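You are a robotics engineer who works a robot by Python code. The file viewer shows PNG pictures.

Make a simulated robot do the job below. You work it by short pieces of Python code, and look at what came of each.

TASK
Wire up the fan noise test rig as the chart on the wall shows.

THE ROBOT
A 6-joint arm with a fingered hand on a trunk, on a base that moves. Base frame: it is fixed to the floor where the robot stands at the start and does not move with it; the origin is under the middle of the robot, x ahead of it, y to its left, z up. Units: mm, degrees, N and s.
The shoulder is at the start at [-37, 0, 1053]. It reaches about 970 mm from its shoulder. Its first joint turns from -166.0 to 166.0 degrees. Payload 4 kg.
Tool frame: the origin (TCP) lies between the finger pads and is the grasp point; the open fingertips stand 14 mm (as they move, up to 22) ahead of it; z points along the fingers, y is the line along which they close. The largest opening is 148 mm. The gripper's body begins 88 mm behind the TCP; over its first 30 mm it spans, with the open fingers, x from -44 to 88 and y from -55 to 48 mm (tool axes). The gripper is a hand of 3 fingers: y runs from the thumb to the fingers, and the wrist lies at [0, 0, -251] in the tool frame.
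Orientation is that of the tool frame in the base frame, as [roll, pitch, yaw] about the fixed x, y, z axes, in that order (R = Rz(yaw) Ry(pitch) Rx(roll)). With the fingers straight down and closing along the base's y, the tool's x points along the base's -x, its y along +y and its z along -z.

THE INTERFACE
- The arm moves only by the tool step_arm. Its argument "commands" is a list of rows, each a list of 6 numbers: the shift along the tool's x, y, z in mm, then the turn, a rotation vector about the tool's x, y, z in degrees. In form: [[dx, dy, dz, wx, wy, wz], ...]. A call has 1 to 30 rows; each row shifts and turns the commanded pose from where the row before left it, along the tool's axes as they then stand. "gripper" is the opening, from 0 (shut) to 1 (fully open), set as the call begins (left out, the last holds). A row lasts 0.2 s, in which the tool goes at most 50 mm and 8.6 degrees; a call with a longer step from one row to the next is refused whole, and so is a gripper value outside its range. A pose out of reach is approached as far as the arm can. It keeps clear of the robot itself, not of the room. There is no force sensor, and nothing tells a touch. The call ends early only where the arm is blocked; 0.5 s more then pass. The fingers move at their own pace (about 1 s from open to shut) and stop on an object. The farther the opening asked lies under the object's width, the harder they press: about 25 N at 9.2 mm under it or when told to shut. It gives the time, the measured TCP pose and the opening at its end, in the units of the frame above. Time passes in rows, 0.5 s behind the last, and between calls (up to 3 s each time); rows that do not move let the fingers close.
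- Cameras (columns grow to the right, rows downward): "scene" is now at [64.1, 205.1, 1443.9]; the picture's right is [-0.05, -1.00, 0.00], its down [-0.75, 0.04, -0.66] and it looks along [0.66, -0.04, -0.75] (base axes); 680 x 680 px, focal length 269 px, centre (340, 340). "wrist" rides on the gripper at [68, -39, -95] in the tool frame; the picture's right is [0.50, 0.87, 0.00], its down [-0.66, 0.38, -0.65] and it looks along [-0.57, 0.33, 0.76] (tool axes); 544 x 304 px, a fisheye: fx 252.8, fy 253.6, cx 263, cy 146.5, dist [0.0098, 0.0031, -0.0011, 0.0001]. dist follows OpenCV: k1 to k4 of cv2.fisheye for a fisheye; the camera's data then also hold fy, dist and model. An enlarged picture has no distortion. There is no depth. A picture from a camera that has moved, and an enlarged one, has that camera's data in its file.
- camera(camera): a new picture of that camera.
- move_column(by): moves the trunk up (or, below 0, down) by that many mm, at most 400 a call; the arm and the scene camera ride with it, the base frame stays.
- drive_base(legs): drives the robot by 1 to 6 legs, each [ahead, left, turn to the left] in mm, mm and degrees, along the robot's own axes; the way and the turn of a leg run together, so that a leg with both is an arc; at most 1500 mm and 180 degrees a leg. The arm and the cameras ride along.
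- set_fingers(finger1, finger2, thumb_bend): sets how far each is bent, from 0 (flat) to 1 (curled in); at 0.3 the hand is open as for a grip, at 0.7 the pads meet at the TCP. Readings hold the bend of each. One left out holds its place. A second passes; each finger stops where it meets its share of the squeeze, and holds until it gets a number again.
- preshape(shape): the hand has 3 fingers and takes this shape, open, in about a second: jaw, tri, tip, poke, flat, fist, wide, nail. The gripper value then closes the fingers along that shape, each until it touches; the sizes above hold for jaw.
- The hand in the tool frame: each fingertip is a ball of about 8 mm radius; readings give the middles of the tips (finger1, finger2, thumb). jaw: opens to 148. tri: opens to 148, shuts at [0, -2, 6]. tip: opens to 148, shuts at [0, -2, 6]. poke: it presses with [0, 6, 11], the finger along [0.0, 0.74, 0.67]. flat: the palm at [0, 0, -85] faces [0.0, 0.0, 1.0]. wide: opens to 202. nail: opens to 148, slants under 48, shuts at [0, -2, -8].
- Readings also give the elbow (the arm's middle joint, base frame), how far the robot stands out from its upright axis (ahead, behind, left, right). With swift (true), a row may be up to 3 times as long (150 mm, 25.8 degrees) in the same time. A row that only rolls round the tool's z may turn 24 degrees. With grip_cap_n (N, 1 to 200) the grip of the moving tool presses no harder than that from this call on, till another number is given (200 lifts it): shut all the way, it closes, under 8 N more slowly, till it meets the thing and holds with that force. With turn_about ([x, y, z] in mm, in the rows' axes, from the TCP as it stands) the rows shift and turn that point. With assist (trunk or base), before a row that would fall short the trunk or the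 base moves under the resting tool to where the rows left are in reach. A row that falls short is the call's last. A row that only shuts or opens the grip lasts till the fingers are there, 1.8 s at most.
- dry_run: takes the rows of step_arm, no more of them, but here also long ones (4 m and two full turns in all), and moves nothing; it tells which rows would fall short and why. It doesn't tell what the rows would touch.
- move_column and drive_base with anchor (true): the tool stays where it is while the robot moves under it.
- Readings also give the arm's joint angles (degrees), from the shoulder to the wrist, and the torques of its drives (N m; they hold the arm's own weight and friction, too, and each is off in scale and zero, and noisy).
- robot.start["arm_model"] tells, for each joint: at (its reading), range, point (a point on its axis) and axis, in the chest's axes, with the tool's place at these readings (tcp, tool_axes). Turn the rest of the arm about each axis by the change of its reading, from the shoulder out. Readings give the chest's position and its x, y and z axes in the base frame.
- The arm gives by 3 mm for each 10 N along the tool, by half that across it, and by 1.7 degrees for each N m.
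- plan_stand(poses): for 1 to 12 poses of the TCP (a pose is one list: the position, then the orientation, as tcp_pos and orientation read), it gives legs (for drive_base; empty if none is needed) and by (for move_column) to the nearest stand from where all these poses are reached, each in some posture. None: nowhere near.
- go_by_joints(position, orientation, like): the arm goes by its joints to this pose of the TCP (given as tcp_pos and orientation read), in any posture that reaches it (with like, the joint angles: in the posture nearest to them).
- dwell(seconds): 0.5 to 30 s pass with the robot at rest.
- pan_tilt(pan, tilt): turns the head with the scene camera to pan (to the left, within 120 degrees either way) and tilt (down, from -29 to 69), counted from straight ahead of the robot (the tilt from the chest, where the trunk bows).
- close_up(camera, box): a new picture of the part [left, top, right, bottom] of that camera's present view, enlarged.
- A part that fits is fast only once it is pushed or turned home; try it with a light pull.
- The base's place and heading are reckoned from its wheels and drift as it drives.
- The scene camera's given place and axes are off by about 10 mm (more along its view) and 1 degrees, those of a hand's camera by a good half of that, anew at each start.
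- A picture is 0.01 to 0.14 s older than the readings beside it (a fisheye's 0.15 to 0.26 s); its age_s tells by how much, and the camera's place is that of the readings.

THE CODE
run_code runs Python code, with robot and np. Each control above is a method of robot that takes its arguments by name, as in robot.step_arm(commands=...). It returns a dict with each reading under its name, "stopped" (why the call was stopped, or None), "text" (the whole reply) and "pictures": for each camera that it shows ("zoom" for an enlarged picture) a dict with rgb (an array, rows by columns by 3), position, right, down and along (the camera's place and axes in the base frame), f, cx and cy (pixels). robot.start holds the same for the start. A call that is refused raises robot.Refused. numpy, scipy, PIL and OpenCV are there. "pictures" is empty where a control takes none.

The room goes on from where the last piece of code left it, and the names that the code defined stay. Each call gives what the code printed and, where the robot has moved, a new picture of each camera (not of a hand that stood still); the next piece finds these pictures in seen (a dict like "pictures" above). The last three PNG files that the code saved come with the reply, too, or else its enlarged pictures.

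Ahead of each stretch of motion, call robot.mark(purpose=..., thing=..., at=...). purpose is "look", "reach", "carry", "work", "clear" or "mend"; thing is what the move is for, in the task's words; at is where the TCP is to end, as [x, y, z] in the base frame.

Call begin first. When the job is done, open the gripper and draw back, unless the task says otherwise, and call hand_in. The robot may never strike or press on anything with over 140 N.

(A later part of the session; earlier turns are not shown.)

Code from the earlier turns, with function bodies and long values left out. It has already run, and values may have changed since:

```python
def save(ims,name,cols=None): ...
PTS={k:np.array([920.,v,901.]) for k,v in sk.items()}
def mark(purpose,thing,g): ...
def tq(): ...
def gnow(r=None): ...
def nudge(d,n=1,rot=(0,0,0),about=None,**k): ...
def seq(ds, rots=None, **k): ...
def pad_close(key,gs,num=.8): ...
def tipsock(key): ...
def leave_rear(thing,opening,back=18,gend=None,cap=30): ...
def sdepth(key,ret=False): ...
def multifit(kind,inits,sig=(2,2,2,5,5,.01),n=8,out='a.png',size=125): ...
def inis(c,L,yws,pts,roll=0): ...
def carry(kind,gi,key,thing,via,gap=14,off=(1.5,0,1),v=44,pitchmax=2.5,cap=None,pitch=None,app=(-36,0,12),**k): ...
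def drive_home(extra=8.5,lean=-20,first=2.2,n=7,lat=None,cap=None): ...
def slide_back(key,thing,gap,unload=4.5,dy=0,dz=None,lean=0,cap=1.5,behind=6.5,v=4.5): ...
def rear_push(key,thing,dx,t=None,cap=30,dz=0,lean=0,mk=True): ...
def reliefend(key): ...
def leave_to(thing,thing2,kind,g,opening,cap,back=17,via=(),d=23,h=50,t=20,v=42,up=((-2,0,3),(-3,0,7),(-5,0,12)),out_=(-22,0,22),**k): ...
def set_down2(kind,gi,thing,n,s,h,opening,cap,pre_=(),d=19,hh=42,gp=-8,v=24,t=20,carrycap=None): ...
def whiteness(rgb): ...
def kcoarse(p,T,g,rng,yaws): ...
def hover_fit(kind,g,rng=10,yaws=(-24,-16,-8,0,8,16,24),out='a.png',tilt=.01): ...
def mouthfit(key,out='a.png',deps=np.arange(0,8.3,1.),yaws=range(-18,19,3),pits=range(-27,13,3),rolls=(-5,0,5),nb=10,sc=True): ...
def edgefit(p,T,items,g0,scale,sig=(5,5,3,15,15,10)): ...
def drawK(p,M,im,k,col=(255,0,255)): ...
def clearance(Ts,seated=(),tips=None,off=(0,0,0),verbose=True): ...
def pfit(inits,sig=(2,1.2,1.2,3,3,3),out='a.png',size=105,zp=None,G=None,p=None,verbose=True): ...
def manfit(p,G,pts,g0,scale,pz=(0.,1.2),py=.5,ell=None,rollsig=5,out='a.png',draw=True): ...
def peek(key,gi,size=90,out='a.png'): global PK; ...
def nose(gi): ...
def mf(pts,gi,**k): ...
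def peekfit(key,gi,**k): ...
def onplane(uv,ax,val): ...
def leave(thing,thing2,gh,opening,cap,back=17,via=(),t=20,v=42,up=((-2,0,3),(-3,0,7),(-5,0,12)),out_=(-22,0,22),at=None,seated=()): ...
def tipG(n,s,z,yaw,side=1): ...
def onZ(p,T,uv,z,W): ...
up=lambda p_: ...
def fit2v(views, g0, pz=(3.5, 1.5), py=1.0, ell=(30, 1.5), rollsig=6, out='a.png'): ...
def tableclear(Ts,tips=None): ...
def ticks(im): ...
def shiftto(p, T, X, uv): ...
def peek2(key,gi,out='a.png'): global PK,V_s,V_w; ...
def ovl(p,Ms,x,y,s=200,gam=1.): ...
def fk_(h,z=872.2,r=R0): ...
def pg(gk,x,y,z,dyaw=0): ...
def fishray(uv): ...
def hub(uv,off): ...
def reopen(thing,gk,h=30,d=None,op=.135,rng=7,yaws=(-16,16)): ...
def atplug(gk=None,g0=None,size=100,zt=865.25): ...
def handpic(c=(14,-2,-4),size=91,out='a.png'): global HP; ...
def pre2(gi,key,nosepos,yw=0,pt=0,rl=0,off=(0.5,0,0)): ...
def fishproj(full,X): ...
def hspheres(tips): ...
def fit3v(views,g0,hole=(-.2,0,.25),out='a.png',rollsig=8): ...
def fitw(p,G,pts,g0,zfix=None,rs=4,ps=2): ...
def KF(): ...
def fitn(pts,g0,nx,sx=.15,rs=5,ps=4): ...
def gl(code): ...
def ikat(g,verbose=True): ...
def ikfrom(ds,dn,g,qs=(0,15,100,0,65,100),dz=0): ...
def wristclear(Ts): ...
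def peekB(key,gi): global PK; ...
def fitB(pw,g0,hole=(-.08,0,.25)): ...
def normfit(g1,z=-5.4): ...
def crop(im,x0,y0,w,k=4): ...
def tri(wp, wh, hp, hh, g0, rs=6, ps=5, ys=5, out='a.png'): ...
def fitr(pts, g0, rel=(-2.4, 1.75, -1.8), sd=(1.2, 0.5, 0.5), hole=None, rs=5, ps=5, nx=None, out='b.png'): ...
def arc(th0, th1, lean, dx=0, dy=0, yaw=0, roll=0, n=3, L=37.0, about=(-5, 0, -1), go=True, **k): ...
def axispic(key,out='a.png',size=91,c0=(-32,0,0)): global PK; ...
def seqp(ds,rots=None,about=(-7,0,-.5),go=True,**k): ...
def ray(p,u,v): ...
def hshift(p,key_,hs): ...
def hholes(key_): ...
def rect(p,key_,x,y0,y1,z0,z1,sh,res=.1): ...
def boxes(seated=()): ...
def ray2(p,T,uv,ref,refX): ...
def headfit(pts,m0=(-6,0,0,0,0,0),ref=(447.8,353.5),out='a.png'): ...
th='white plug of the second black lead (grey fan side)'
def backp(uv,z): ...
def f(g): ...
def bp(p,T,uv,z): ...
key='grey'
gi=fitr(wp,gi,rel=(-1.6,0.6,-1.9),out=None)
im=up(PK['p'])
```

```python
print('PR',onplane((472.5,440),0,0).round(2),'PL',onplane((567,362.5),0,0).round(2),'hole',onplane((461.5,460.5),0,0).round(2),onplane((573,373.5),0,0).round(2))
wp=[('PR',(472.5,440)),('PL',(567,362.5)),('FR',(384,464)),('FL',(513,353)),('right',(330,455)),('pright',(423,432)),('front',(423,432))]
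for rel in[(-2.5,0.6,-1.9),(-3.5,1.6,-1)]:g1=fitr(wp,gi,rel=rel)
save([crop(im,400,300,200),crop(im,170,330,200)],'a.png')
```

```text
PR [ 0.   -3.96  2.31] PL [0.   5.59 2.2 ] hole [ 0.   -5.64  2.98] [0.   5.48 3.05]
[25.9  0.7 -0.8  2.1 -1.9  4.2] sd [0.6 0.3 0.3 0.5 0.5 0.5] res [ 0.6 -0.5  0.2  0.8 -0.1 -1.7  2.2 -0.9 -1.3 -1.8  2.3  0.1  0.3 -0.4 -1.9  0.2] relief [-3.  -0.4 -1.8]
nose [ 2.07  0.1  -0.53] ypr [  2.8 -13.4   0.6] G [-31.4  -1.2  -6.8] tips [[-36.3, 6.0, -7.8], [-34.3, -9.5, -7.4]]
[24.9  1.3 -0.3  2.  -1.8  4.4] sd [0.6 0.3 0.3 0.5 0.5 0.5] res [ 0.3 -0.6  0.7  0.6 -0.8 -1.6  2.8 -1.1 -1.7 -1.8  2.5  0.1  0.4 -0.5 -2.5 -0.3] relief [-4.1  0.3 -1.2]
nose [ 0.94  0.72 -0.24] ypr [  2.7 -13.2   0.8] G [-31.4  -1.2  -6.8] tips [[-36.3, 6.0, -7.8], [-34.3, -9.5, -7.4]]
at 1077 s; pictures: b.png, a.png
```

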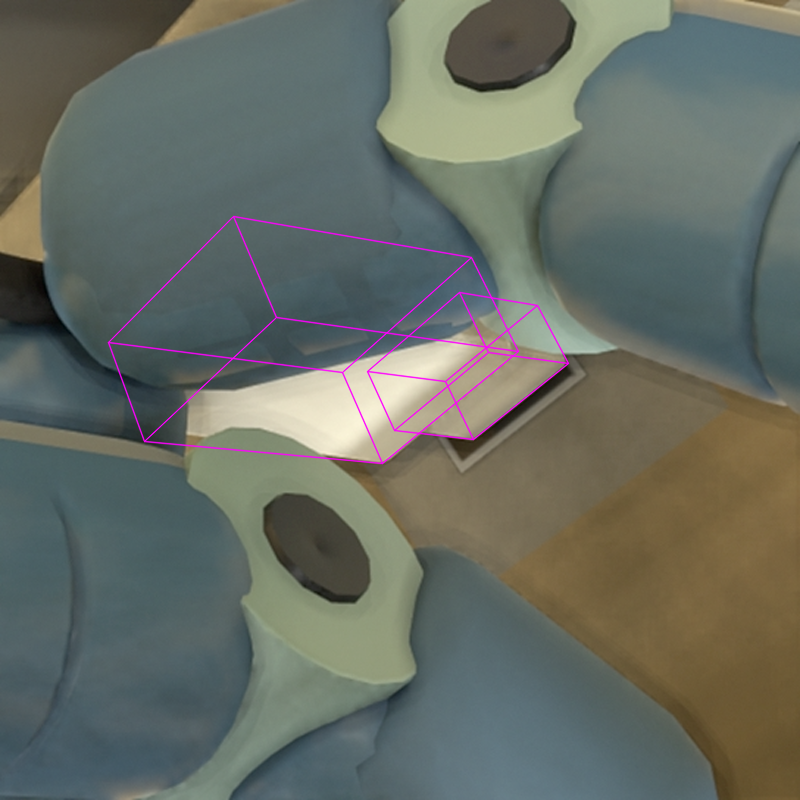

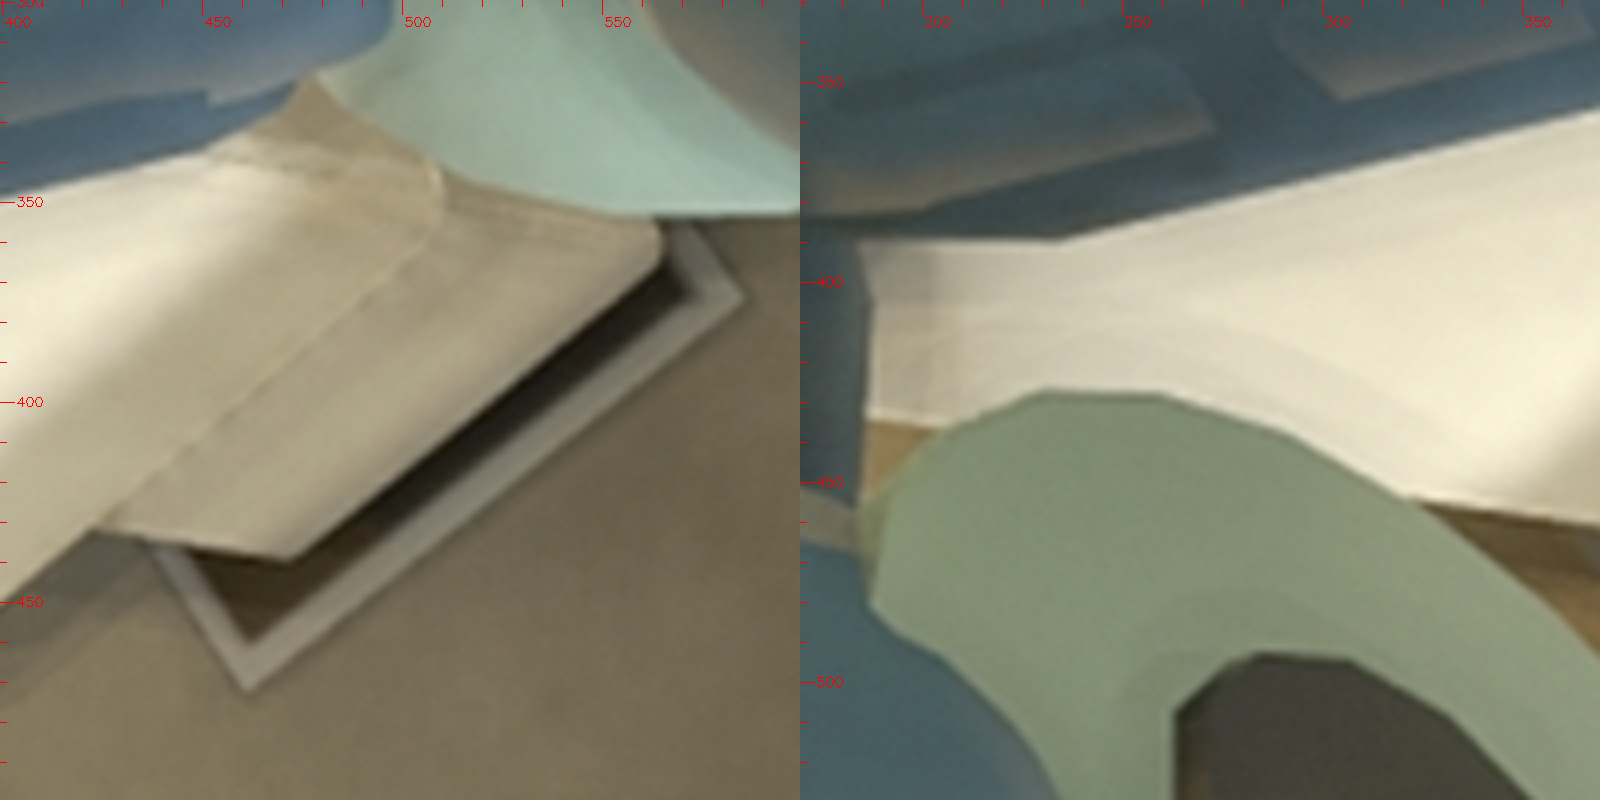

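```python
nudge([-0.3,-1.1,-0.2],1);tq()
peek2(key,gi);im=up(PK['p']);save([crop(im,360,320,200),crop(im,460,320,200)],'a.png')
```

```text
t 1077.8 G [922.9 -62.7 987.9   0.9 -11.8  -3.1] read-cmd [-1.2 -1.6 -1.4 -0.3  0.2  0.1] q [-18  22  76 -22  43  28] tips [[7.2, 1.5, -12.0], [-8.3, 3.0, -10.6], [-0.5, 28.2, -41.0]] [0.75, 0.75, 1.0]
tq [ -0.49 -20.29  -9.13  -0.32  -1.05   0.04]
nose [ 3.04 -0.64  0.01] ypr [  1.2 -15.2   0.4] G [-31.4  -1.2  -6.7] tips [[-36.2, 6.0, -7.8], [-34.3, -9.5, -7.3]]
at 1078 s; pictures: scene, wrist, b.png, a.png
```

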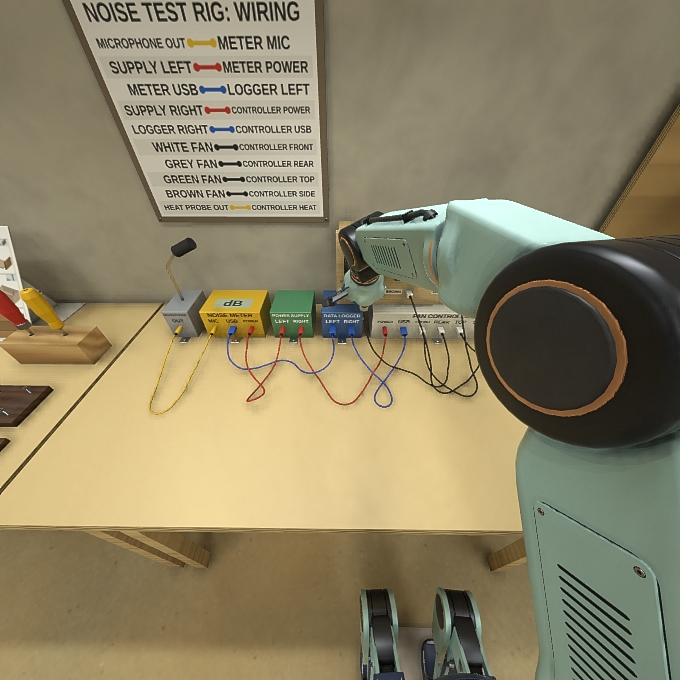

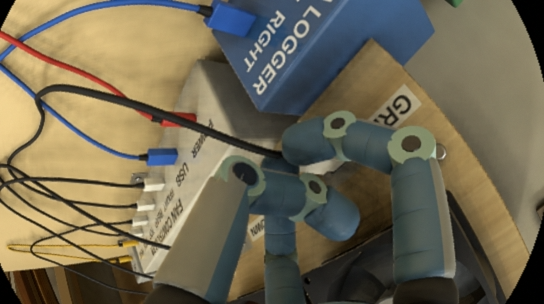

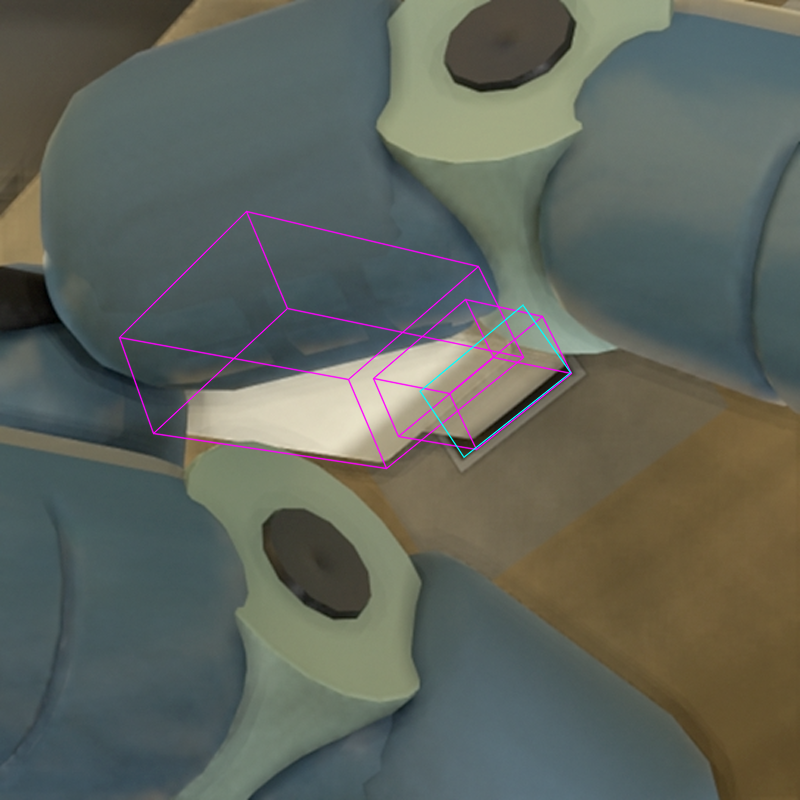

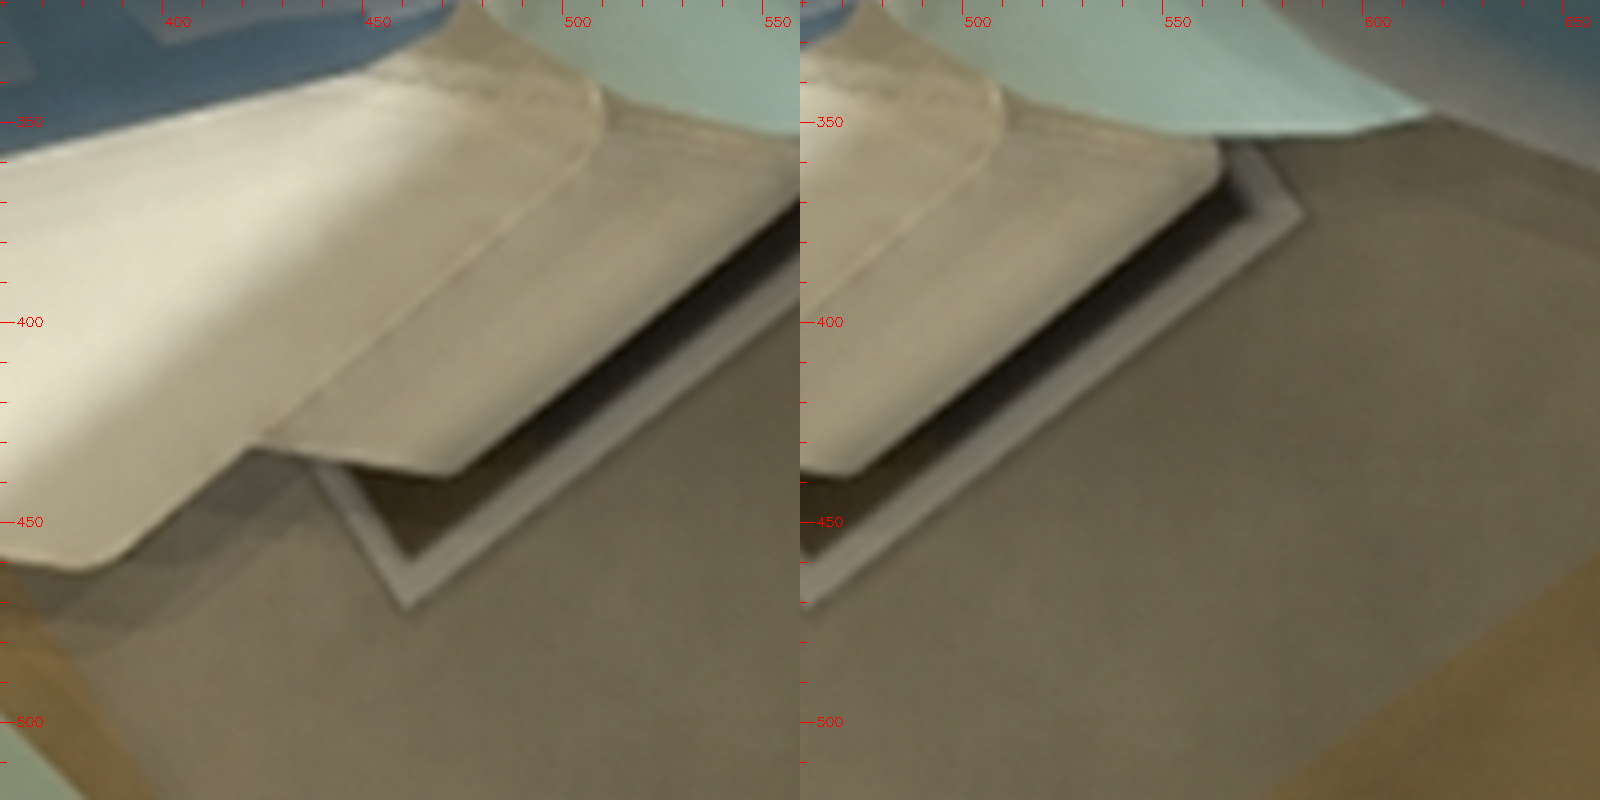

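```python
nudge([-0.9,-1.0,-0.1],1);tq()
peek2(key,gi);im=up(PK['p']);save([crop(im,360,320,200),crop(im,460,320,200)],'a.png')
```

```text
t 1078.3 G [922.  -63.7 987.8   0.9 -11.8  -3.1] read-cmd [-0.6 -0.6 -0.8 -0.3  0.2  0.1] q [-18  22  76 -22  42  28] tips [[7.2, 1.5, -12.0], [-8.3, 3.0, -10.6], [0.1, 27.8, -40.2]] [0.75, 0.75, 1.0]
tq [ -0.96 -19.5   -8.11  -0.14  -0.25   0.07]
nose [ 3.32 -1.99  0.07] ypr [  1.2 -15.2   0.4] G [-31.1  -2.6  -6.7] tips [[-36.0, 4.6, -7.7], [-34.0, -10.9, -7.3]]
at 1078 s; pictures: scene, wrist, b.png, a.png
```

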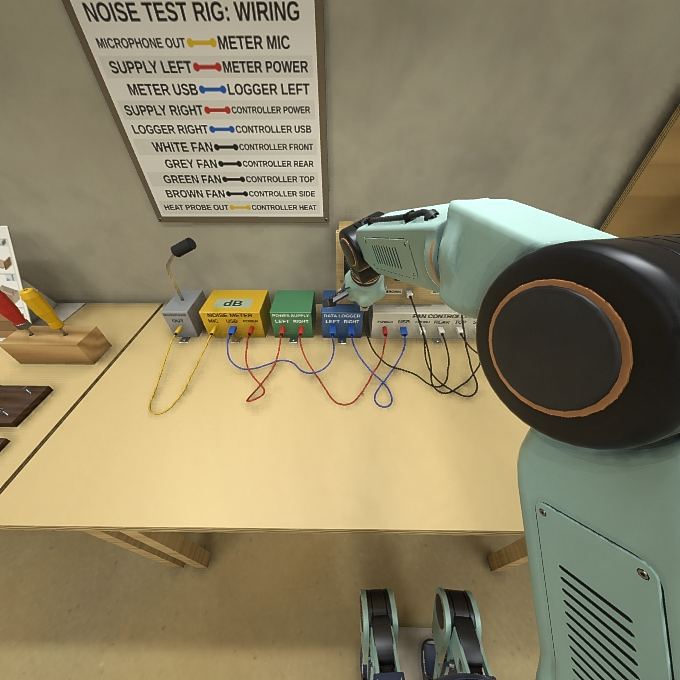

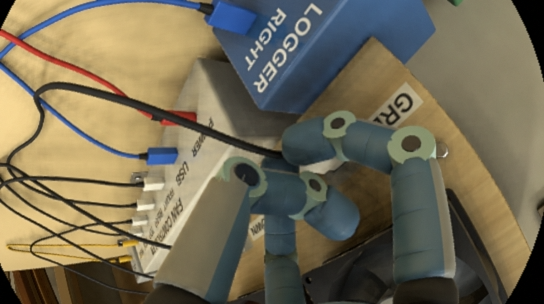

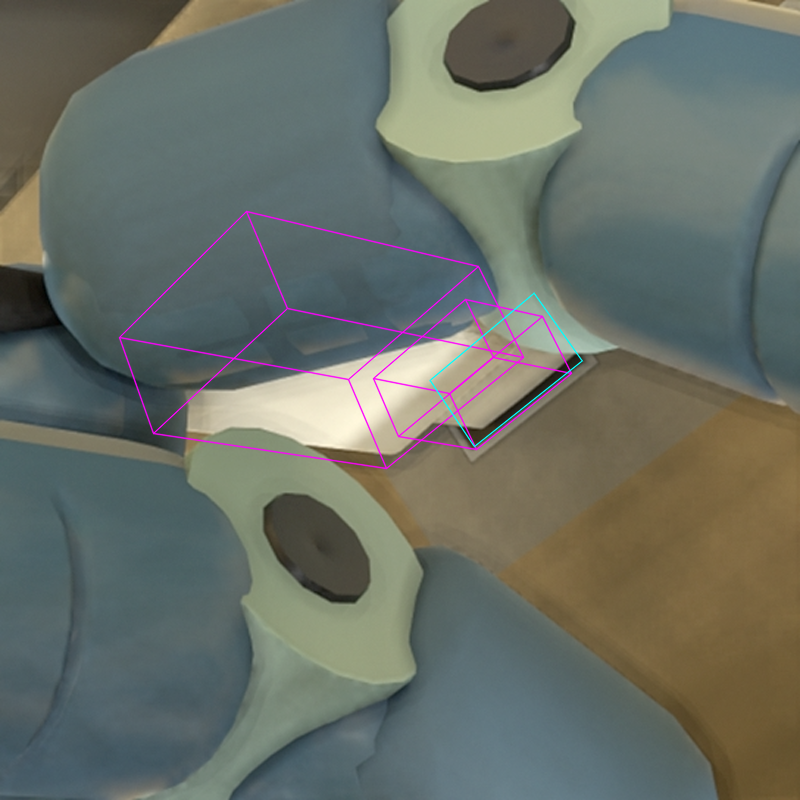

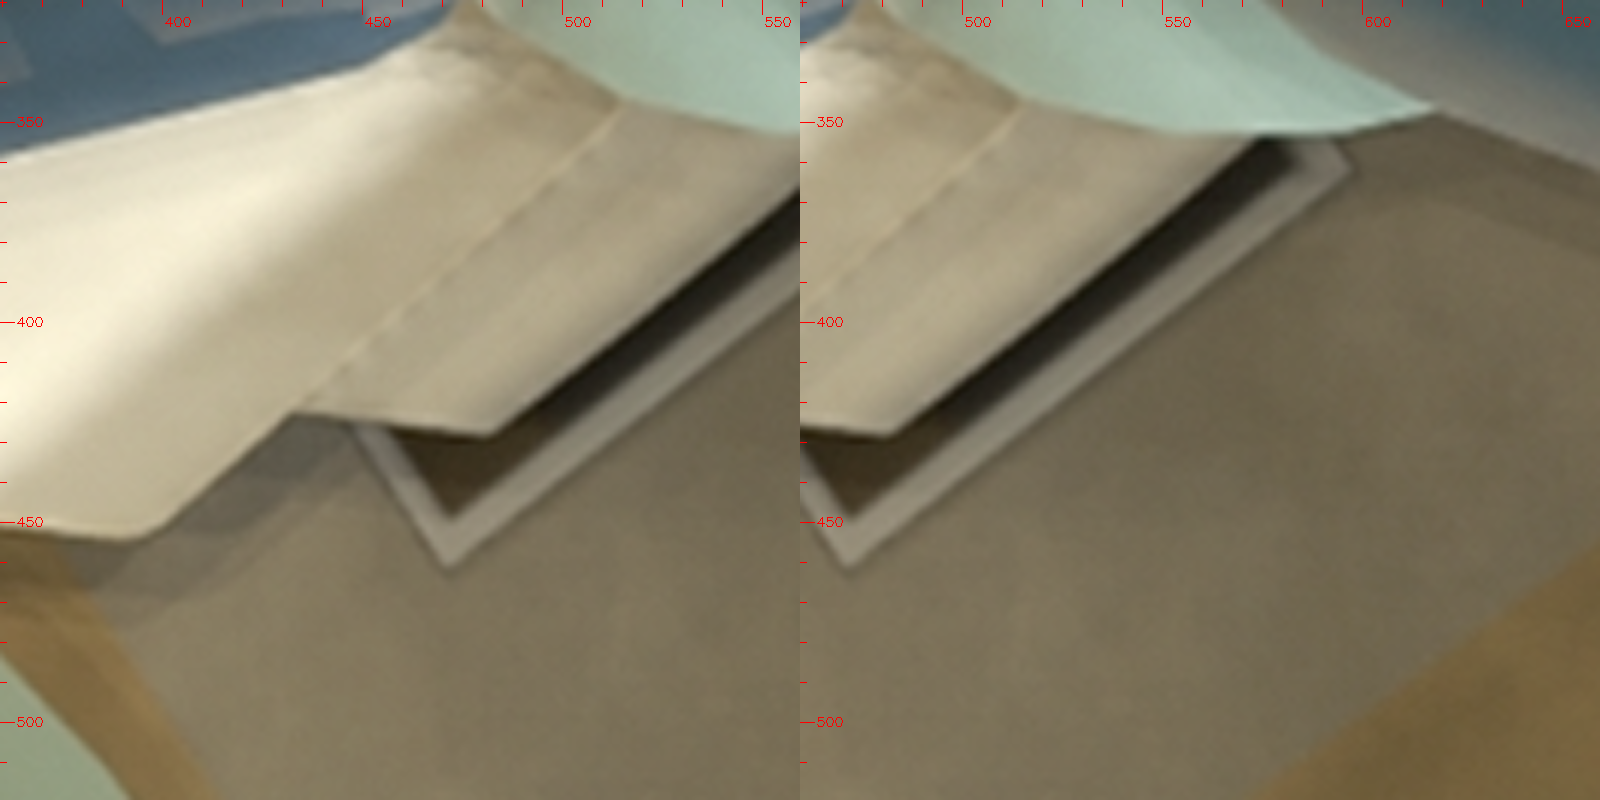

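```python
nudge([-1.2,0,0],1);tq()
peek2(key,gi);im=up(PK['p']);save([crop(im,360,320,200),crop(im,460,320,200)],'a.png')
```

```text
t 1078.8 G [920.8 -63.7 987.8   0.9 -11.8  -3.1] read-cmd [-0.5 -2.  -2.4 -0.3  0.3  0.1] q [-18  22  77 -22  42  28] tips [[7.2, 1.5, -12.0], [-8.3, 3.0, -10.6], [0.2, 27.8, -41.3]] [0.75, 0.75, 1.0]
tq [ -1.03 -20.16  -7.68  -0.21  -0.52   0.09]
nose [ 2.64 -2.7  -0.03] ypr [  1.2 -15.2   0.3] G [-31.8  -3.3  -6.8] tips [[-36.6, 3.9, -7.8], [-34.7, -11.6, -7.4]]
at 1079 s; pictures: scene, wrist, b.png, a.png
```

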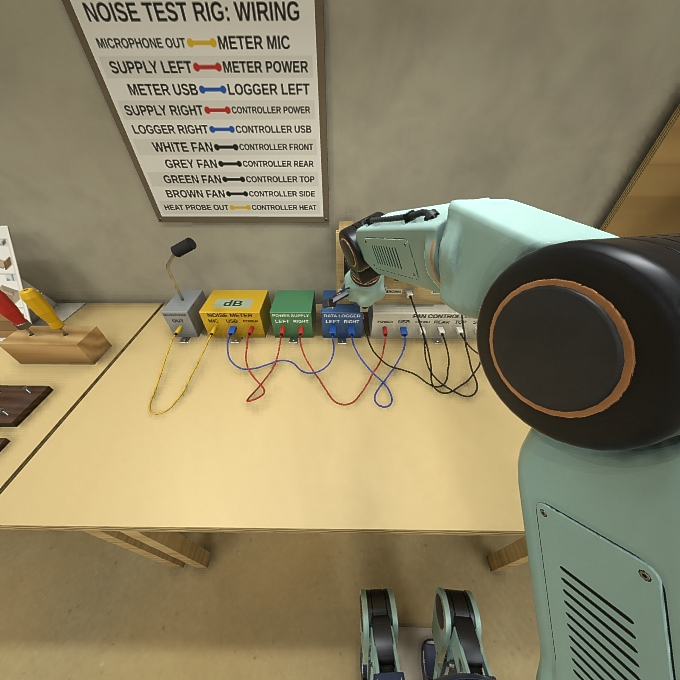

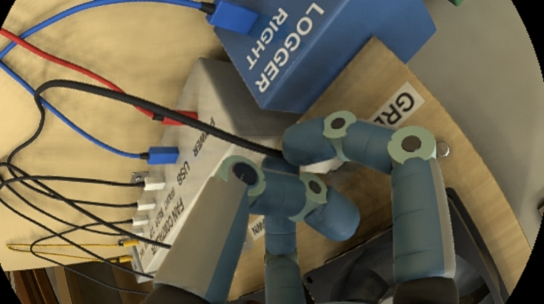

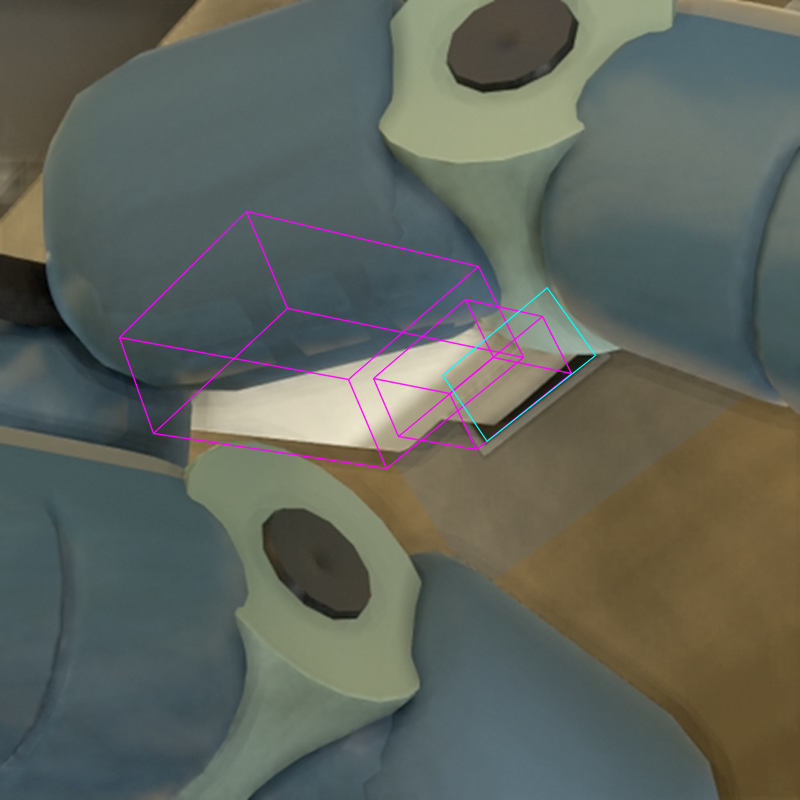

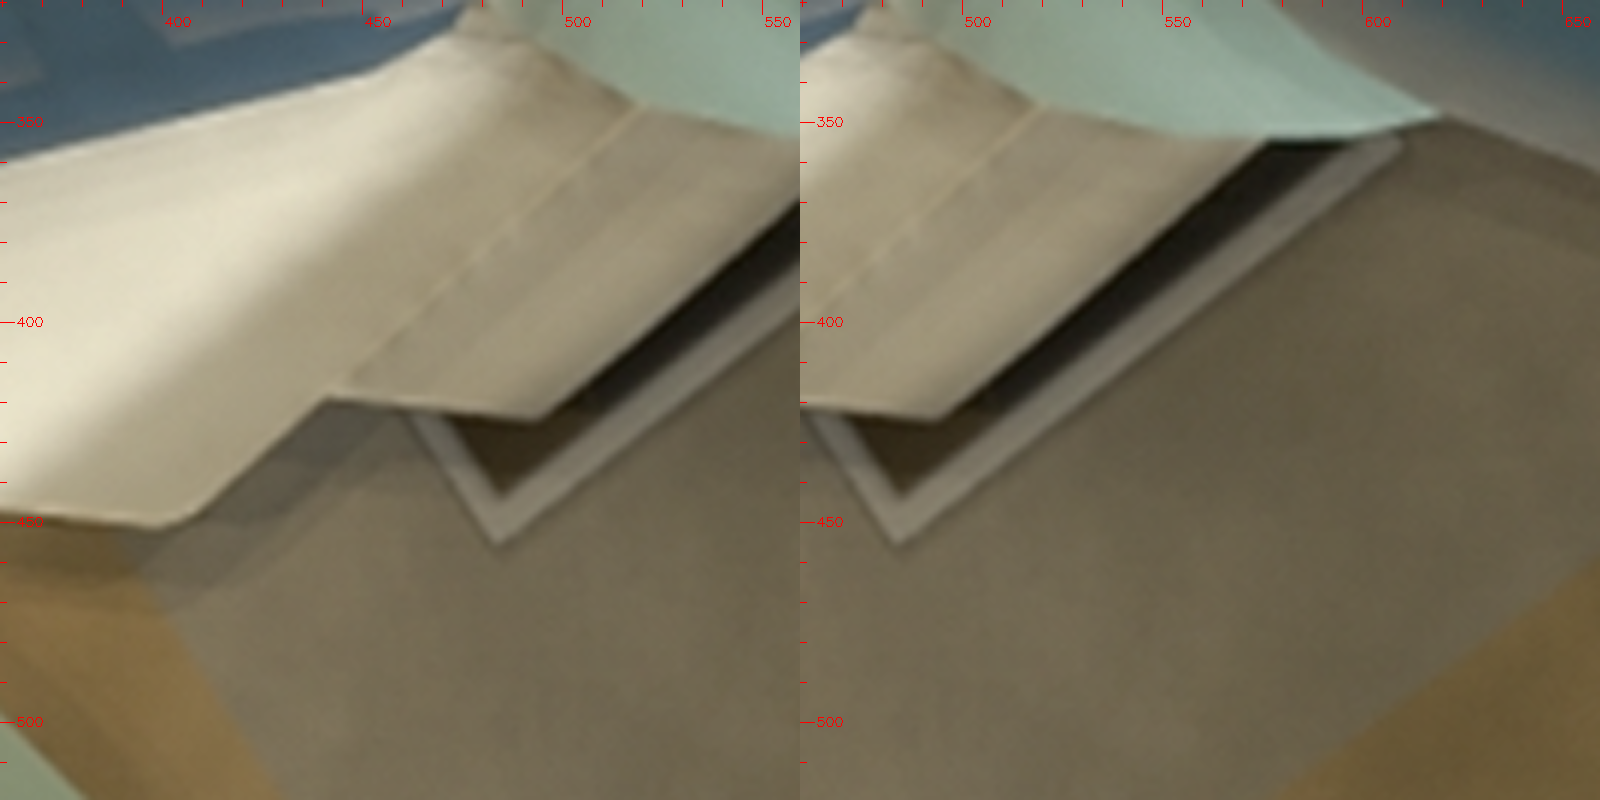

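```python
mark('mend',th,gnow()+[-2,4,0,0,0,0])
seq([[0.3,2.0,0],[0.2,2.0,0],[0,0,0],[-1.3,0,0],[-1.2,0,0]]);tq()
peek2(key,gi);im=up(PK['p']);save([crop(im,360,320,200),crop(im,460,320,200)],'a.png')
```

```text
t 1080.1 G [918.8 -59.7 987.8   0.9 -11.8  -3.1] read-cmd [ 0.4 -0.6 -1.8 -0.2  0.2  0.1] q [-19  22  77 -23  42  29] tips [[7.2, 1.5, -12.0], [-8.3, 3.0, -10.6], [-0.6, 27.0, -40.0]] [0.75, 0.75, 1.0]
tq [ -1.09 -20.16  -7.89  -0.19  -0.45   0.06]
nose [ 1.02  1.41 -0.19] ypr [  1.2 -15.2   0.4] G [-33.4   0.9  -6.9] tips [[-38.3, 8.0, -8.0], [-36.3, -7.5, -7.5]]
at 1080 s; pictures: scene, wrist, b.png, a.png
```

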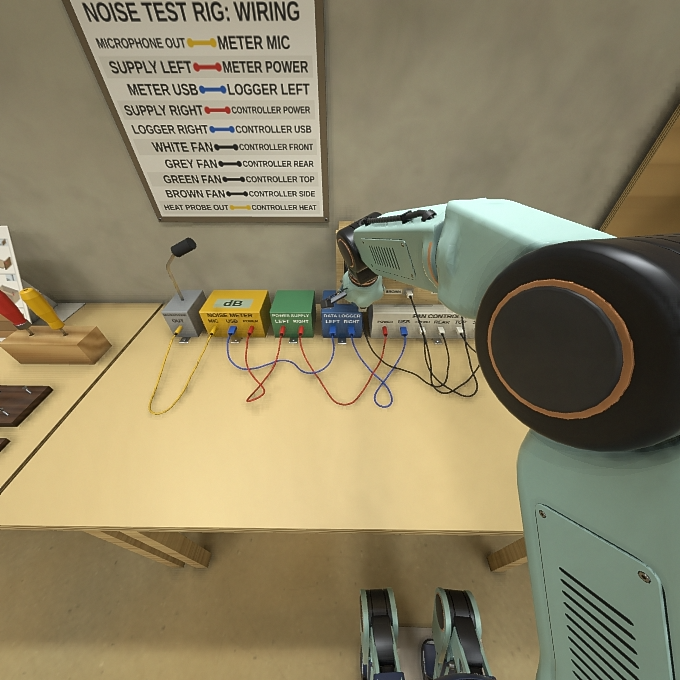

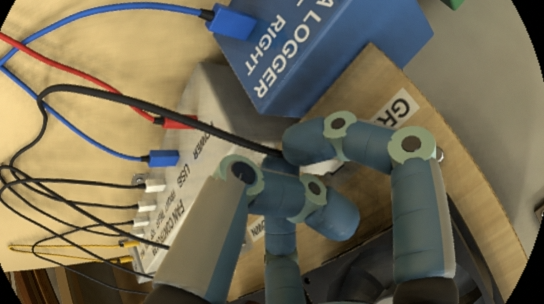

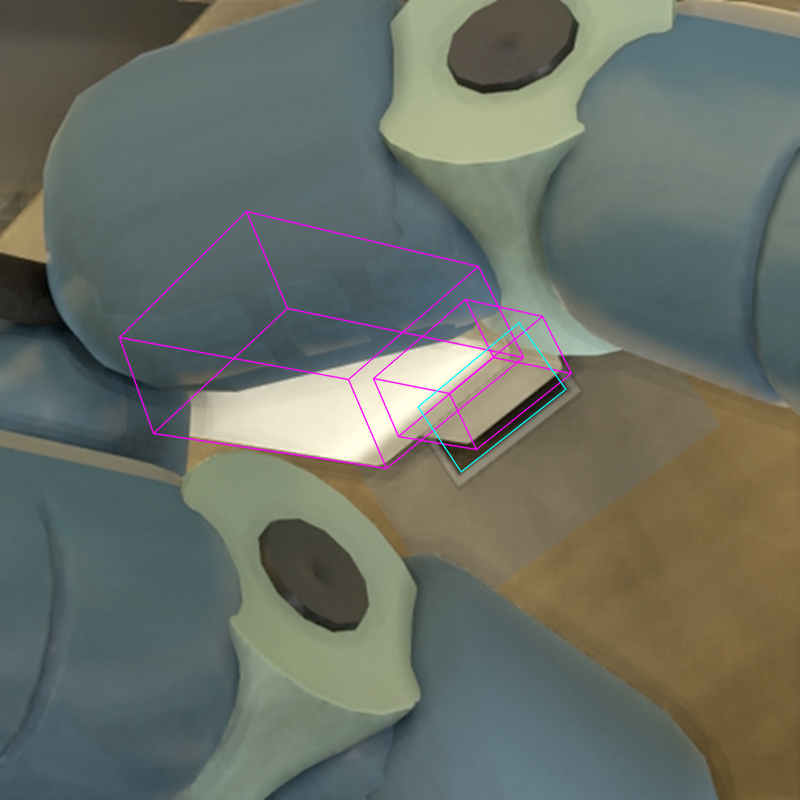

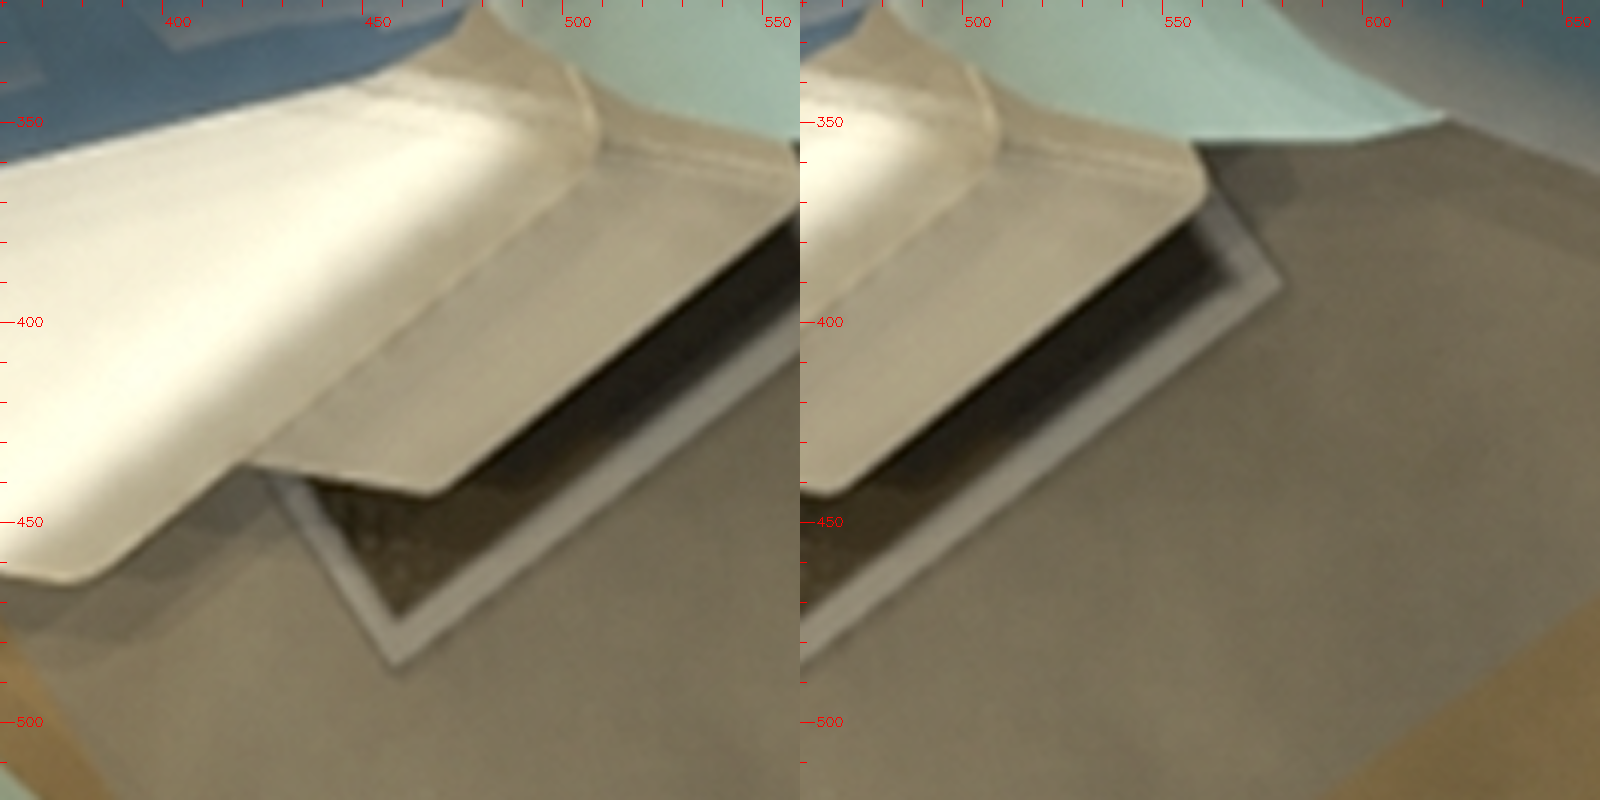

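```python
print('PR',onplane((468,444),0,0).round(2),'PL',onplane((563,368),0,0).round(2),'hole',onplane((458.5,474.5),0,0).round(2),onplane((568,390.5),0,0).round(2))
wp=[('PR',(468,444)),('PL',(563,368)),('FR',(379,467)),('FL',(511,356)),('right',(192,436)),('pright',(420,435.5)),('front',(420,435.5))]
for nx in(-1.2,-.5):gi=fitr(wp,gi,rel=(-3.5,1,-1.3),sd=(2,1.5,1.5),nx=nx,out=None)
```

```text
PR [ 0.   -3.57  1.66] PL [0.   6.13 1.65] hole [ 0.   -5.64  2.98] [0.   5.45 3.1 ]
[24.9  1.  -0.3  0.9 -3.4  4.3] sd [0.1 0.1 0.1 0.5 0.4 0.5] res [ 0.8  1.   1.7  1.3 -0.5 -2.   2.3 -1.4 -1.6 -2.3  4.   0.1  0.  -0.3 -0.3 -0.5  0.5] relief [-4.   0.6 -2. ]
nose [-1.12  2.33 -0.13] ypr [  1.6 -15.    0.9] G [-33.4   0.9  -6.9] tips [[-38.3, 8.0, -8.0], [-36.3, -7.5, -7.5]]
[25.5  0.7 -0.6  0.8 -3.3  4.2] sd [0.1 0.1 0.1 0.5 0.4 0.5] res [ 0.7  0.9  1.3  1.3 -0.1 -2.   2.2 -1.3 -1.5 -2.3  3.8 -0.   0.   0.  -0.5 -0.7  0.4] relief [-3.4  0.3 -2.3]
nose [-0.45  1.93 -0.32] ypr [  1.5 -14.9   0.8] G [-33.4   0.9  -6.9] tips [[-38.3, 8.0, -8.0], [-36.3, -7.5, -7.5]]
at 1080 s; pictures: none, as the robot has not moved
```

```python
mark('work',th,np.r_[PTS[key]+[-28,0,0],0,-22,0])
nudge([0,-2.6,0.2],1);tq()
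peek2(key,gi);im=up(PK['p']);save([crop(im,360,320,200),crop(im,460,320,200)],'a.png')
```

```text
t 1080.8 G [918.8 -62.3 988.    0.9 -11.8  -3.1] read-cmd [-0.1 -1.6 -1.8 -0.2  0.2  0.1] q [-18  21  77 -22  42  29] tips [[7.2, 1.5, -12.0], [-8.3, 3.0, -10.6], [-0.1, 27.5, -41.7]] [0.75, 0.75, 1.0]
tq [ -1.11 -19.37  -8.    -0.21  -0.38   0.07]
nose [-2.23 -0.56  0.7 ] ypr [  1.5 -14.9   0.9] G [-35.2  -1.6  -5.9] tips [[-40.1, 5.5, -7.0], [-38.1, -10.0, -6.5]]
at 1081 s; pictures: scene, wrist, b.png, a.png
```

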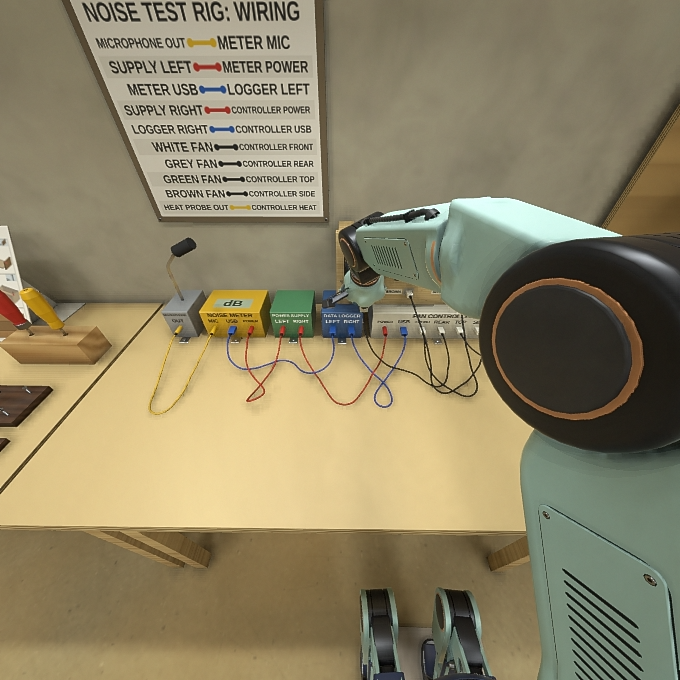

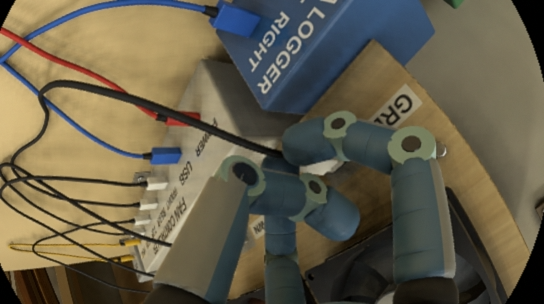

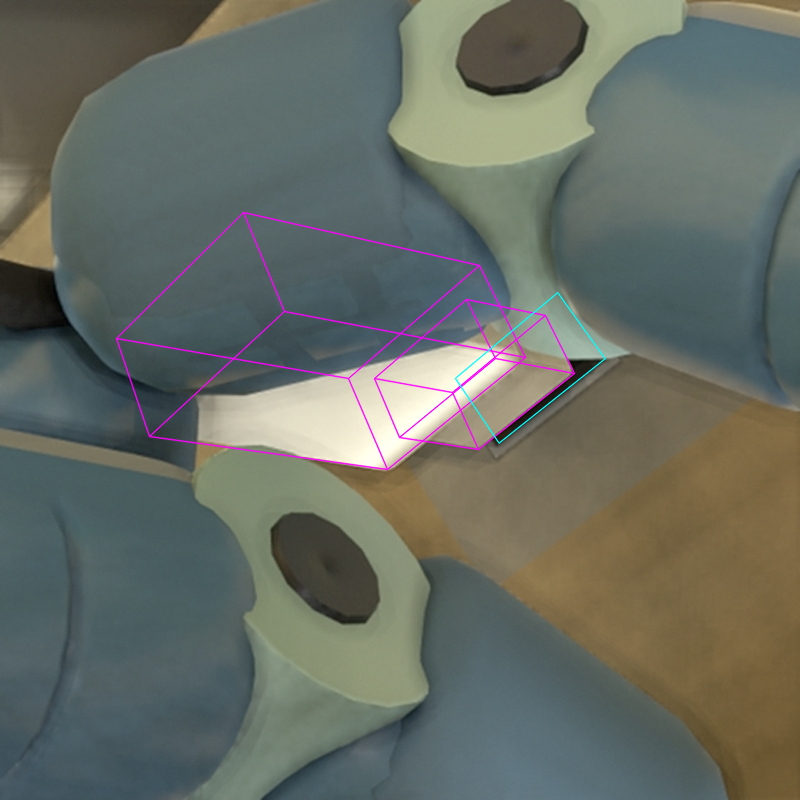

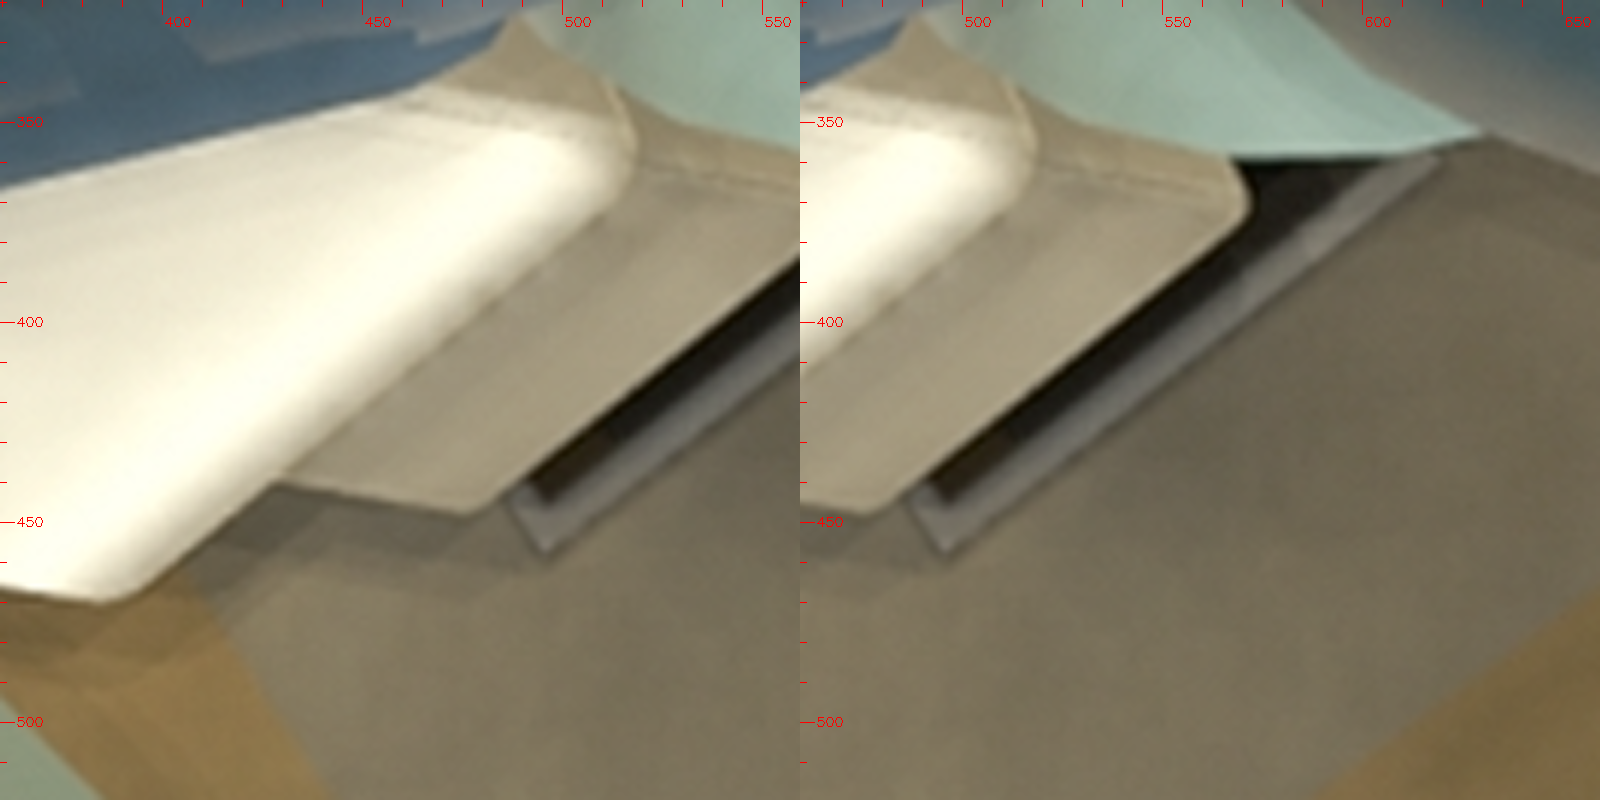

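```python
nudge([2.5,0.1,0],1);tq()
peek2(key,gi);im=up(PK['p']);save([crop(im,360,320,200),crop(im,460,320,200)],'a.png')
```

```text
t 1081.5 G [921.3 -62.2 988.    0.9 -11.8  -3.1] read-cmd [-0.8 -1.7 -0.7 -0.2  0.3  0.1] q [-18  22  77 -22  42  28] tips [[7.2, 1.5, -12.0], [-8.3, 3.0, -10.6], [-0.1, 27.5, -41.7]] [0.75, 0.75, 1.0]
tq [ -0.77 -19.44  -8.09  -0.23  -0.56   0.09]
nose [-0.09 -1.25  0.21] ypr [  1.6 -14.8   0.8] G [-33.   -2.3  -6.4] tips [[-37.9, 4.8, -7.4], [-35.9, -10.7, -7.0]]
at 1082 s; pictures: scene, wrist, b.png, a.png
```

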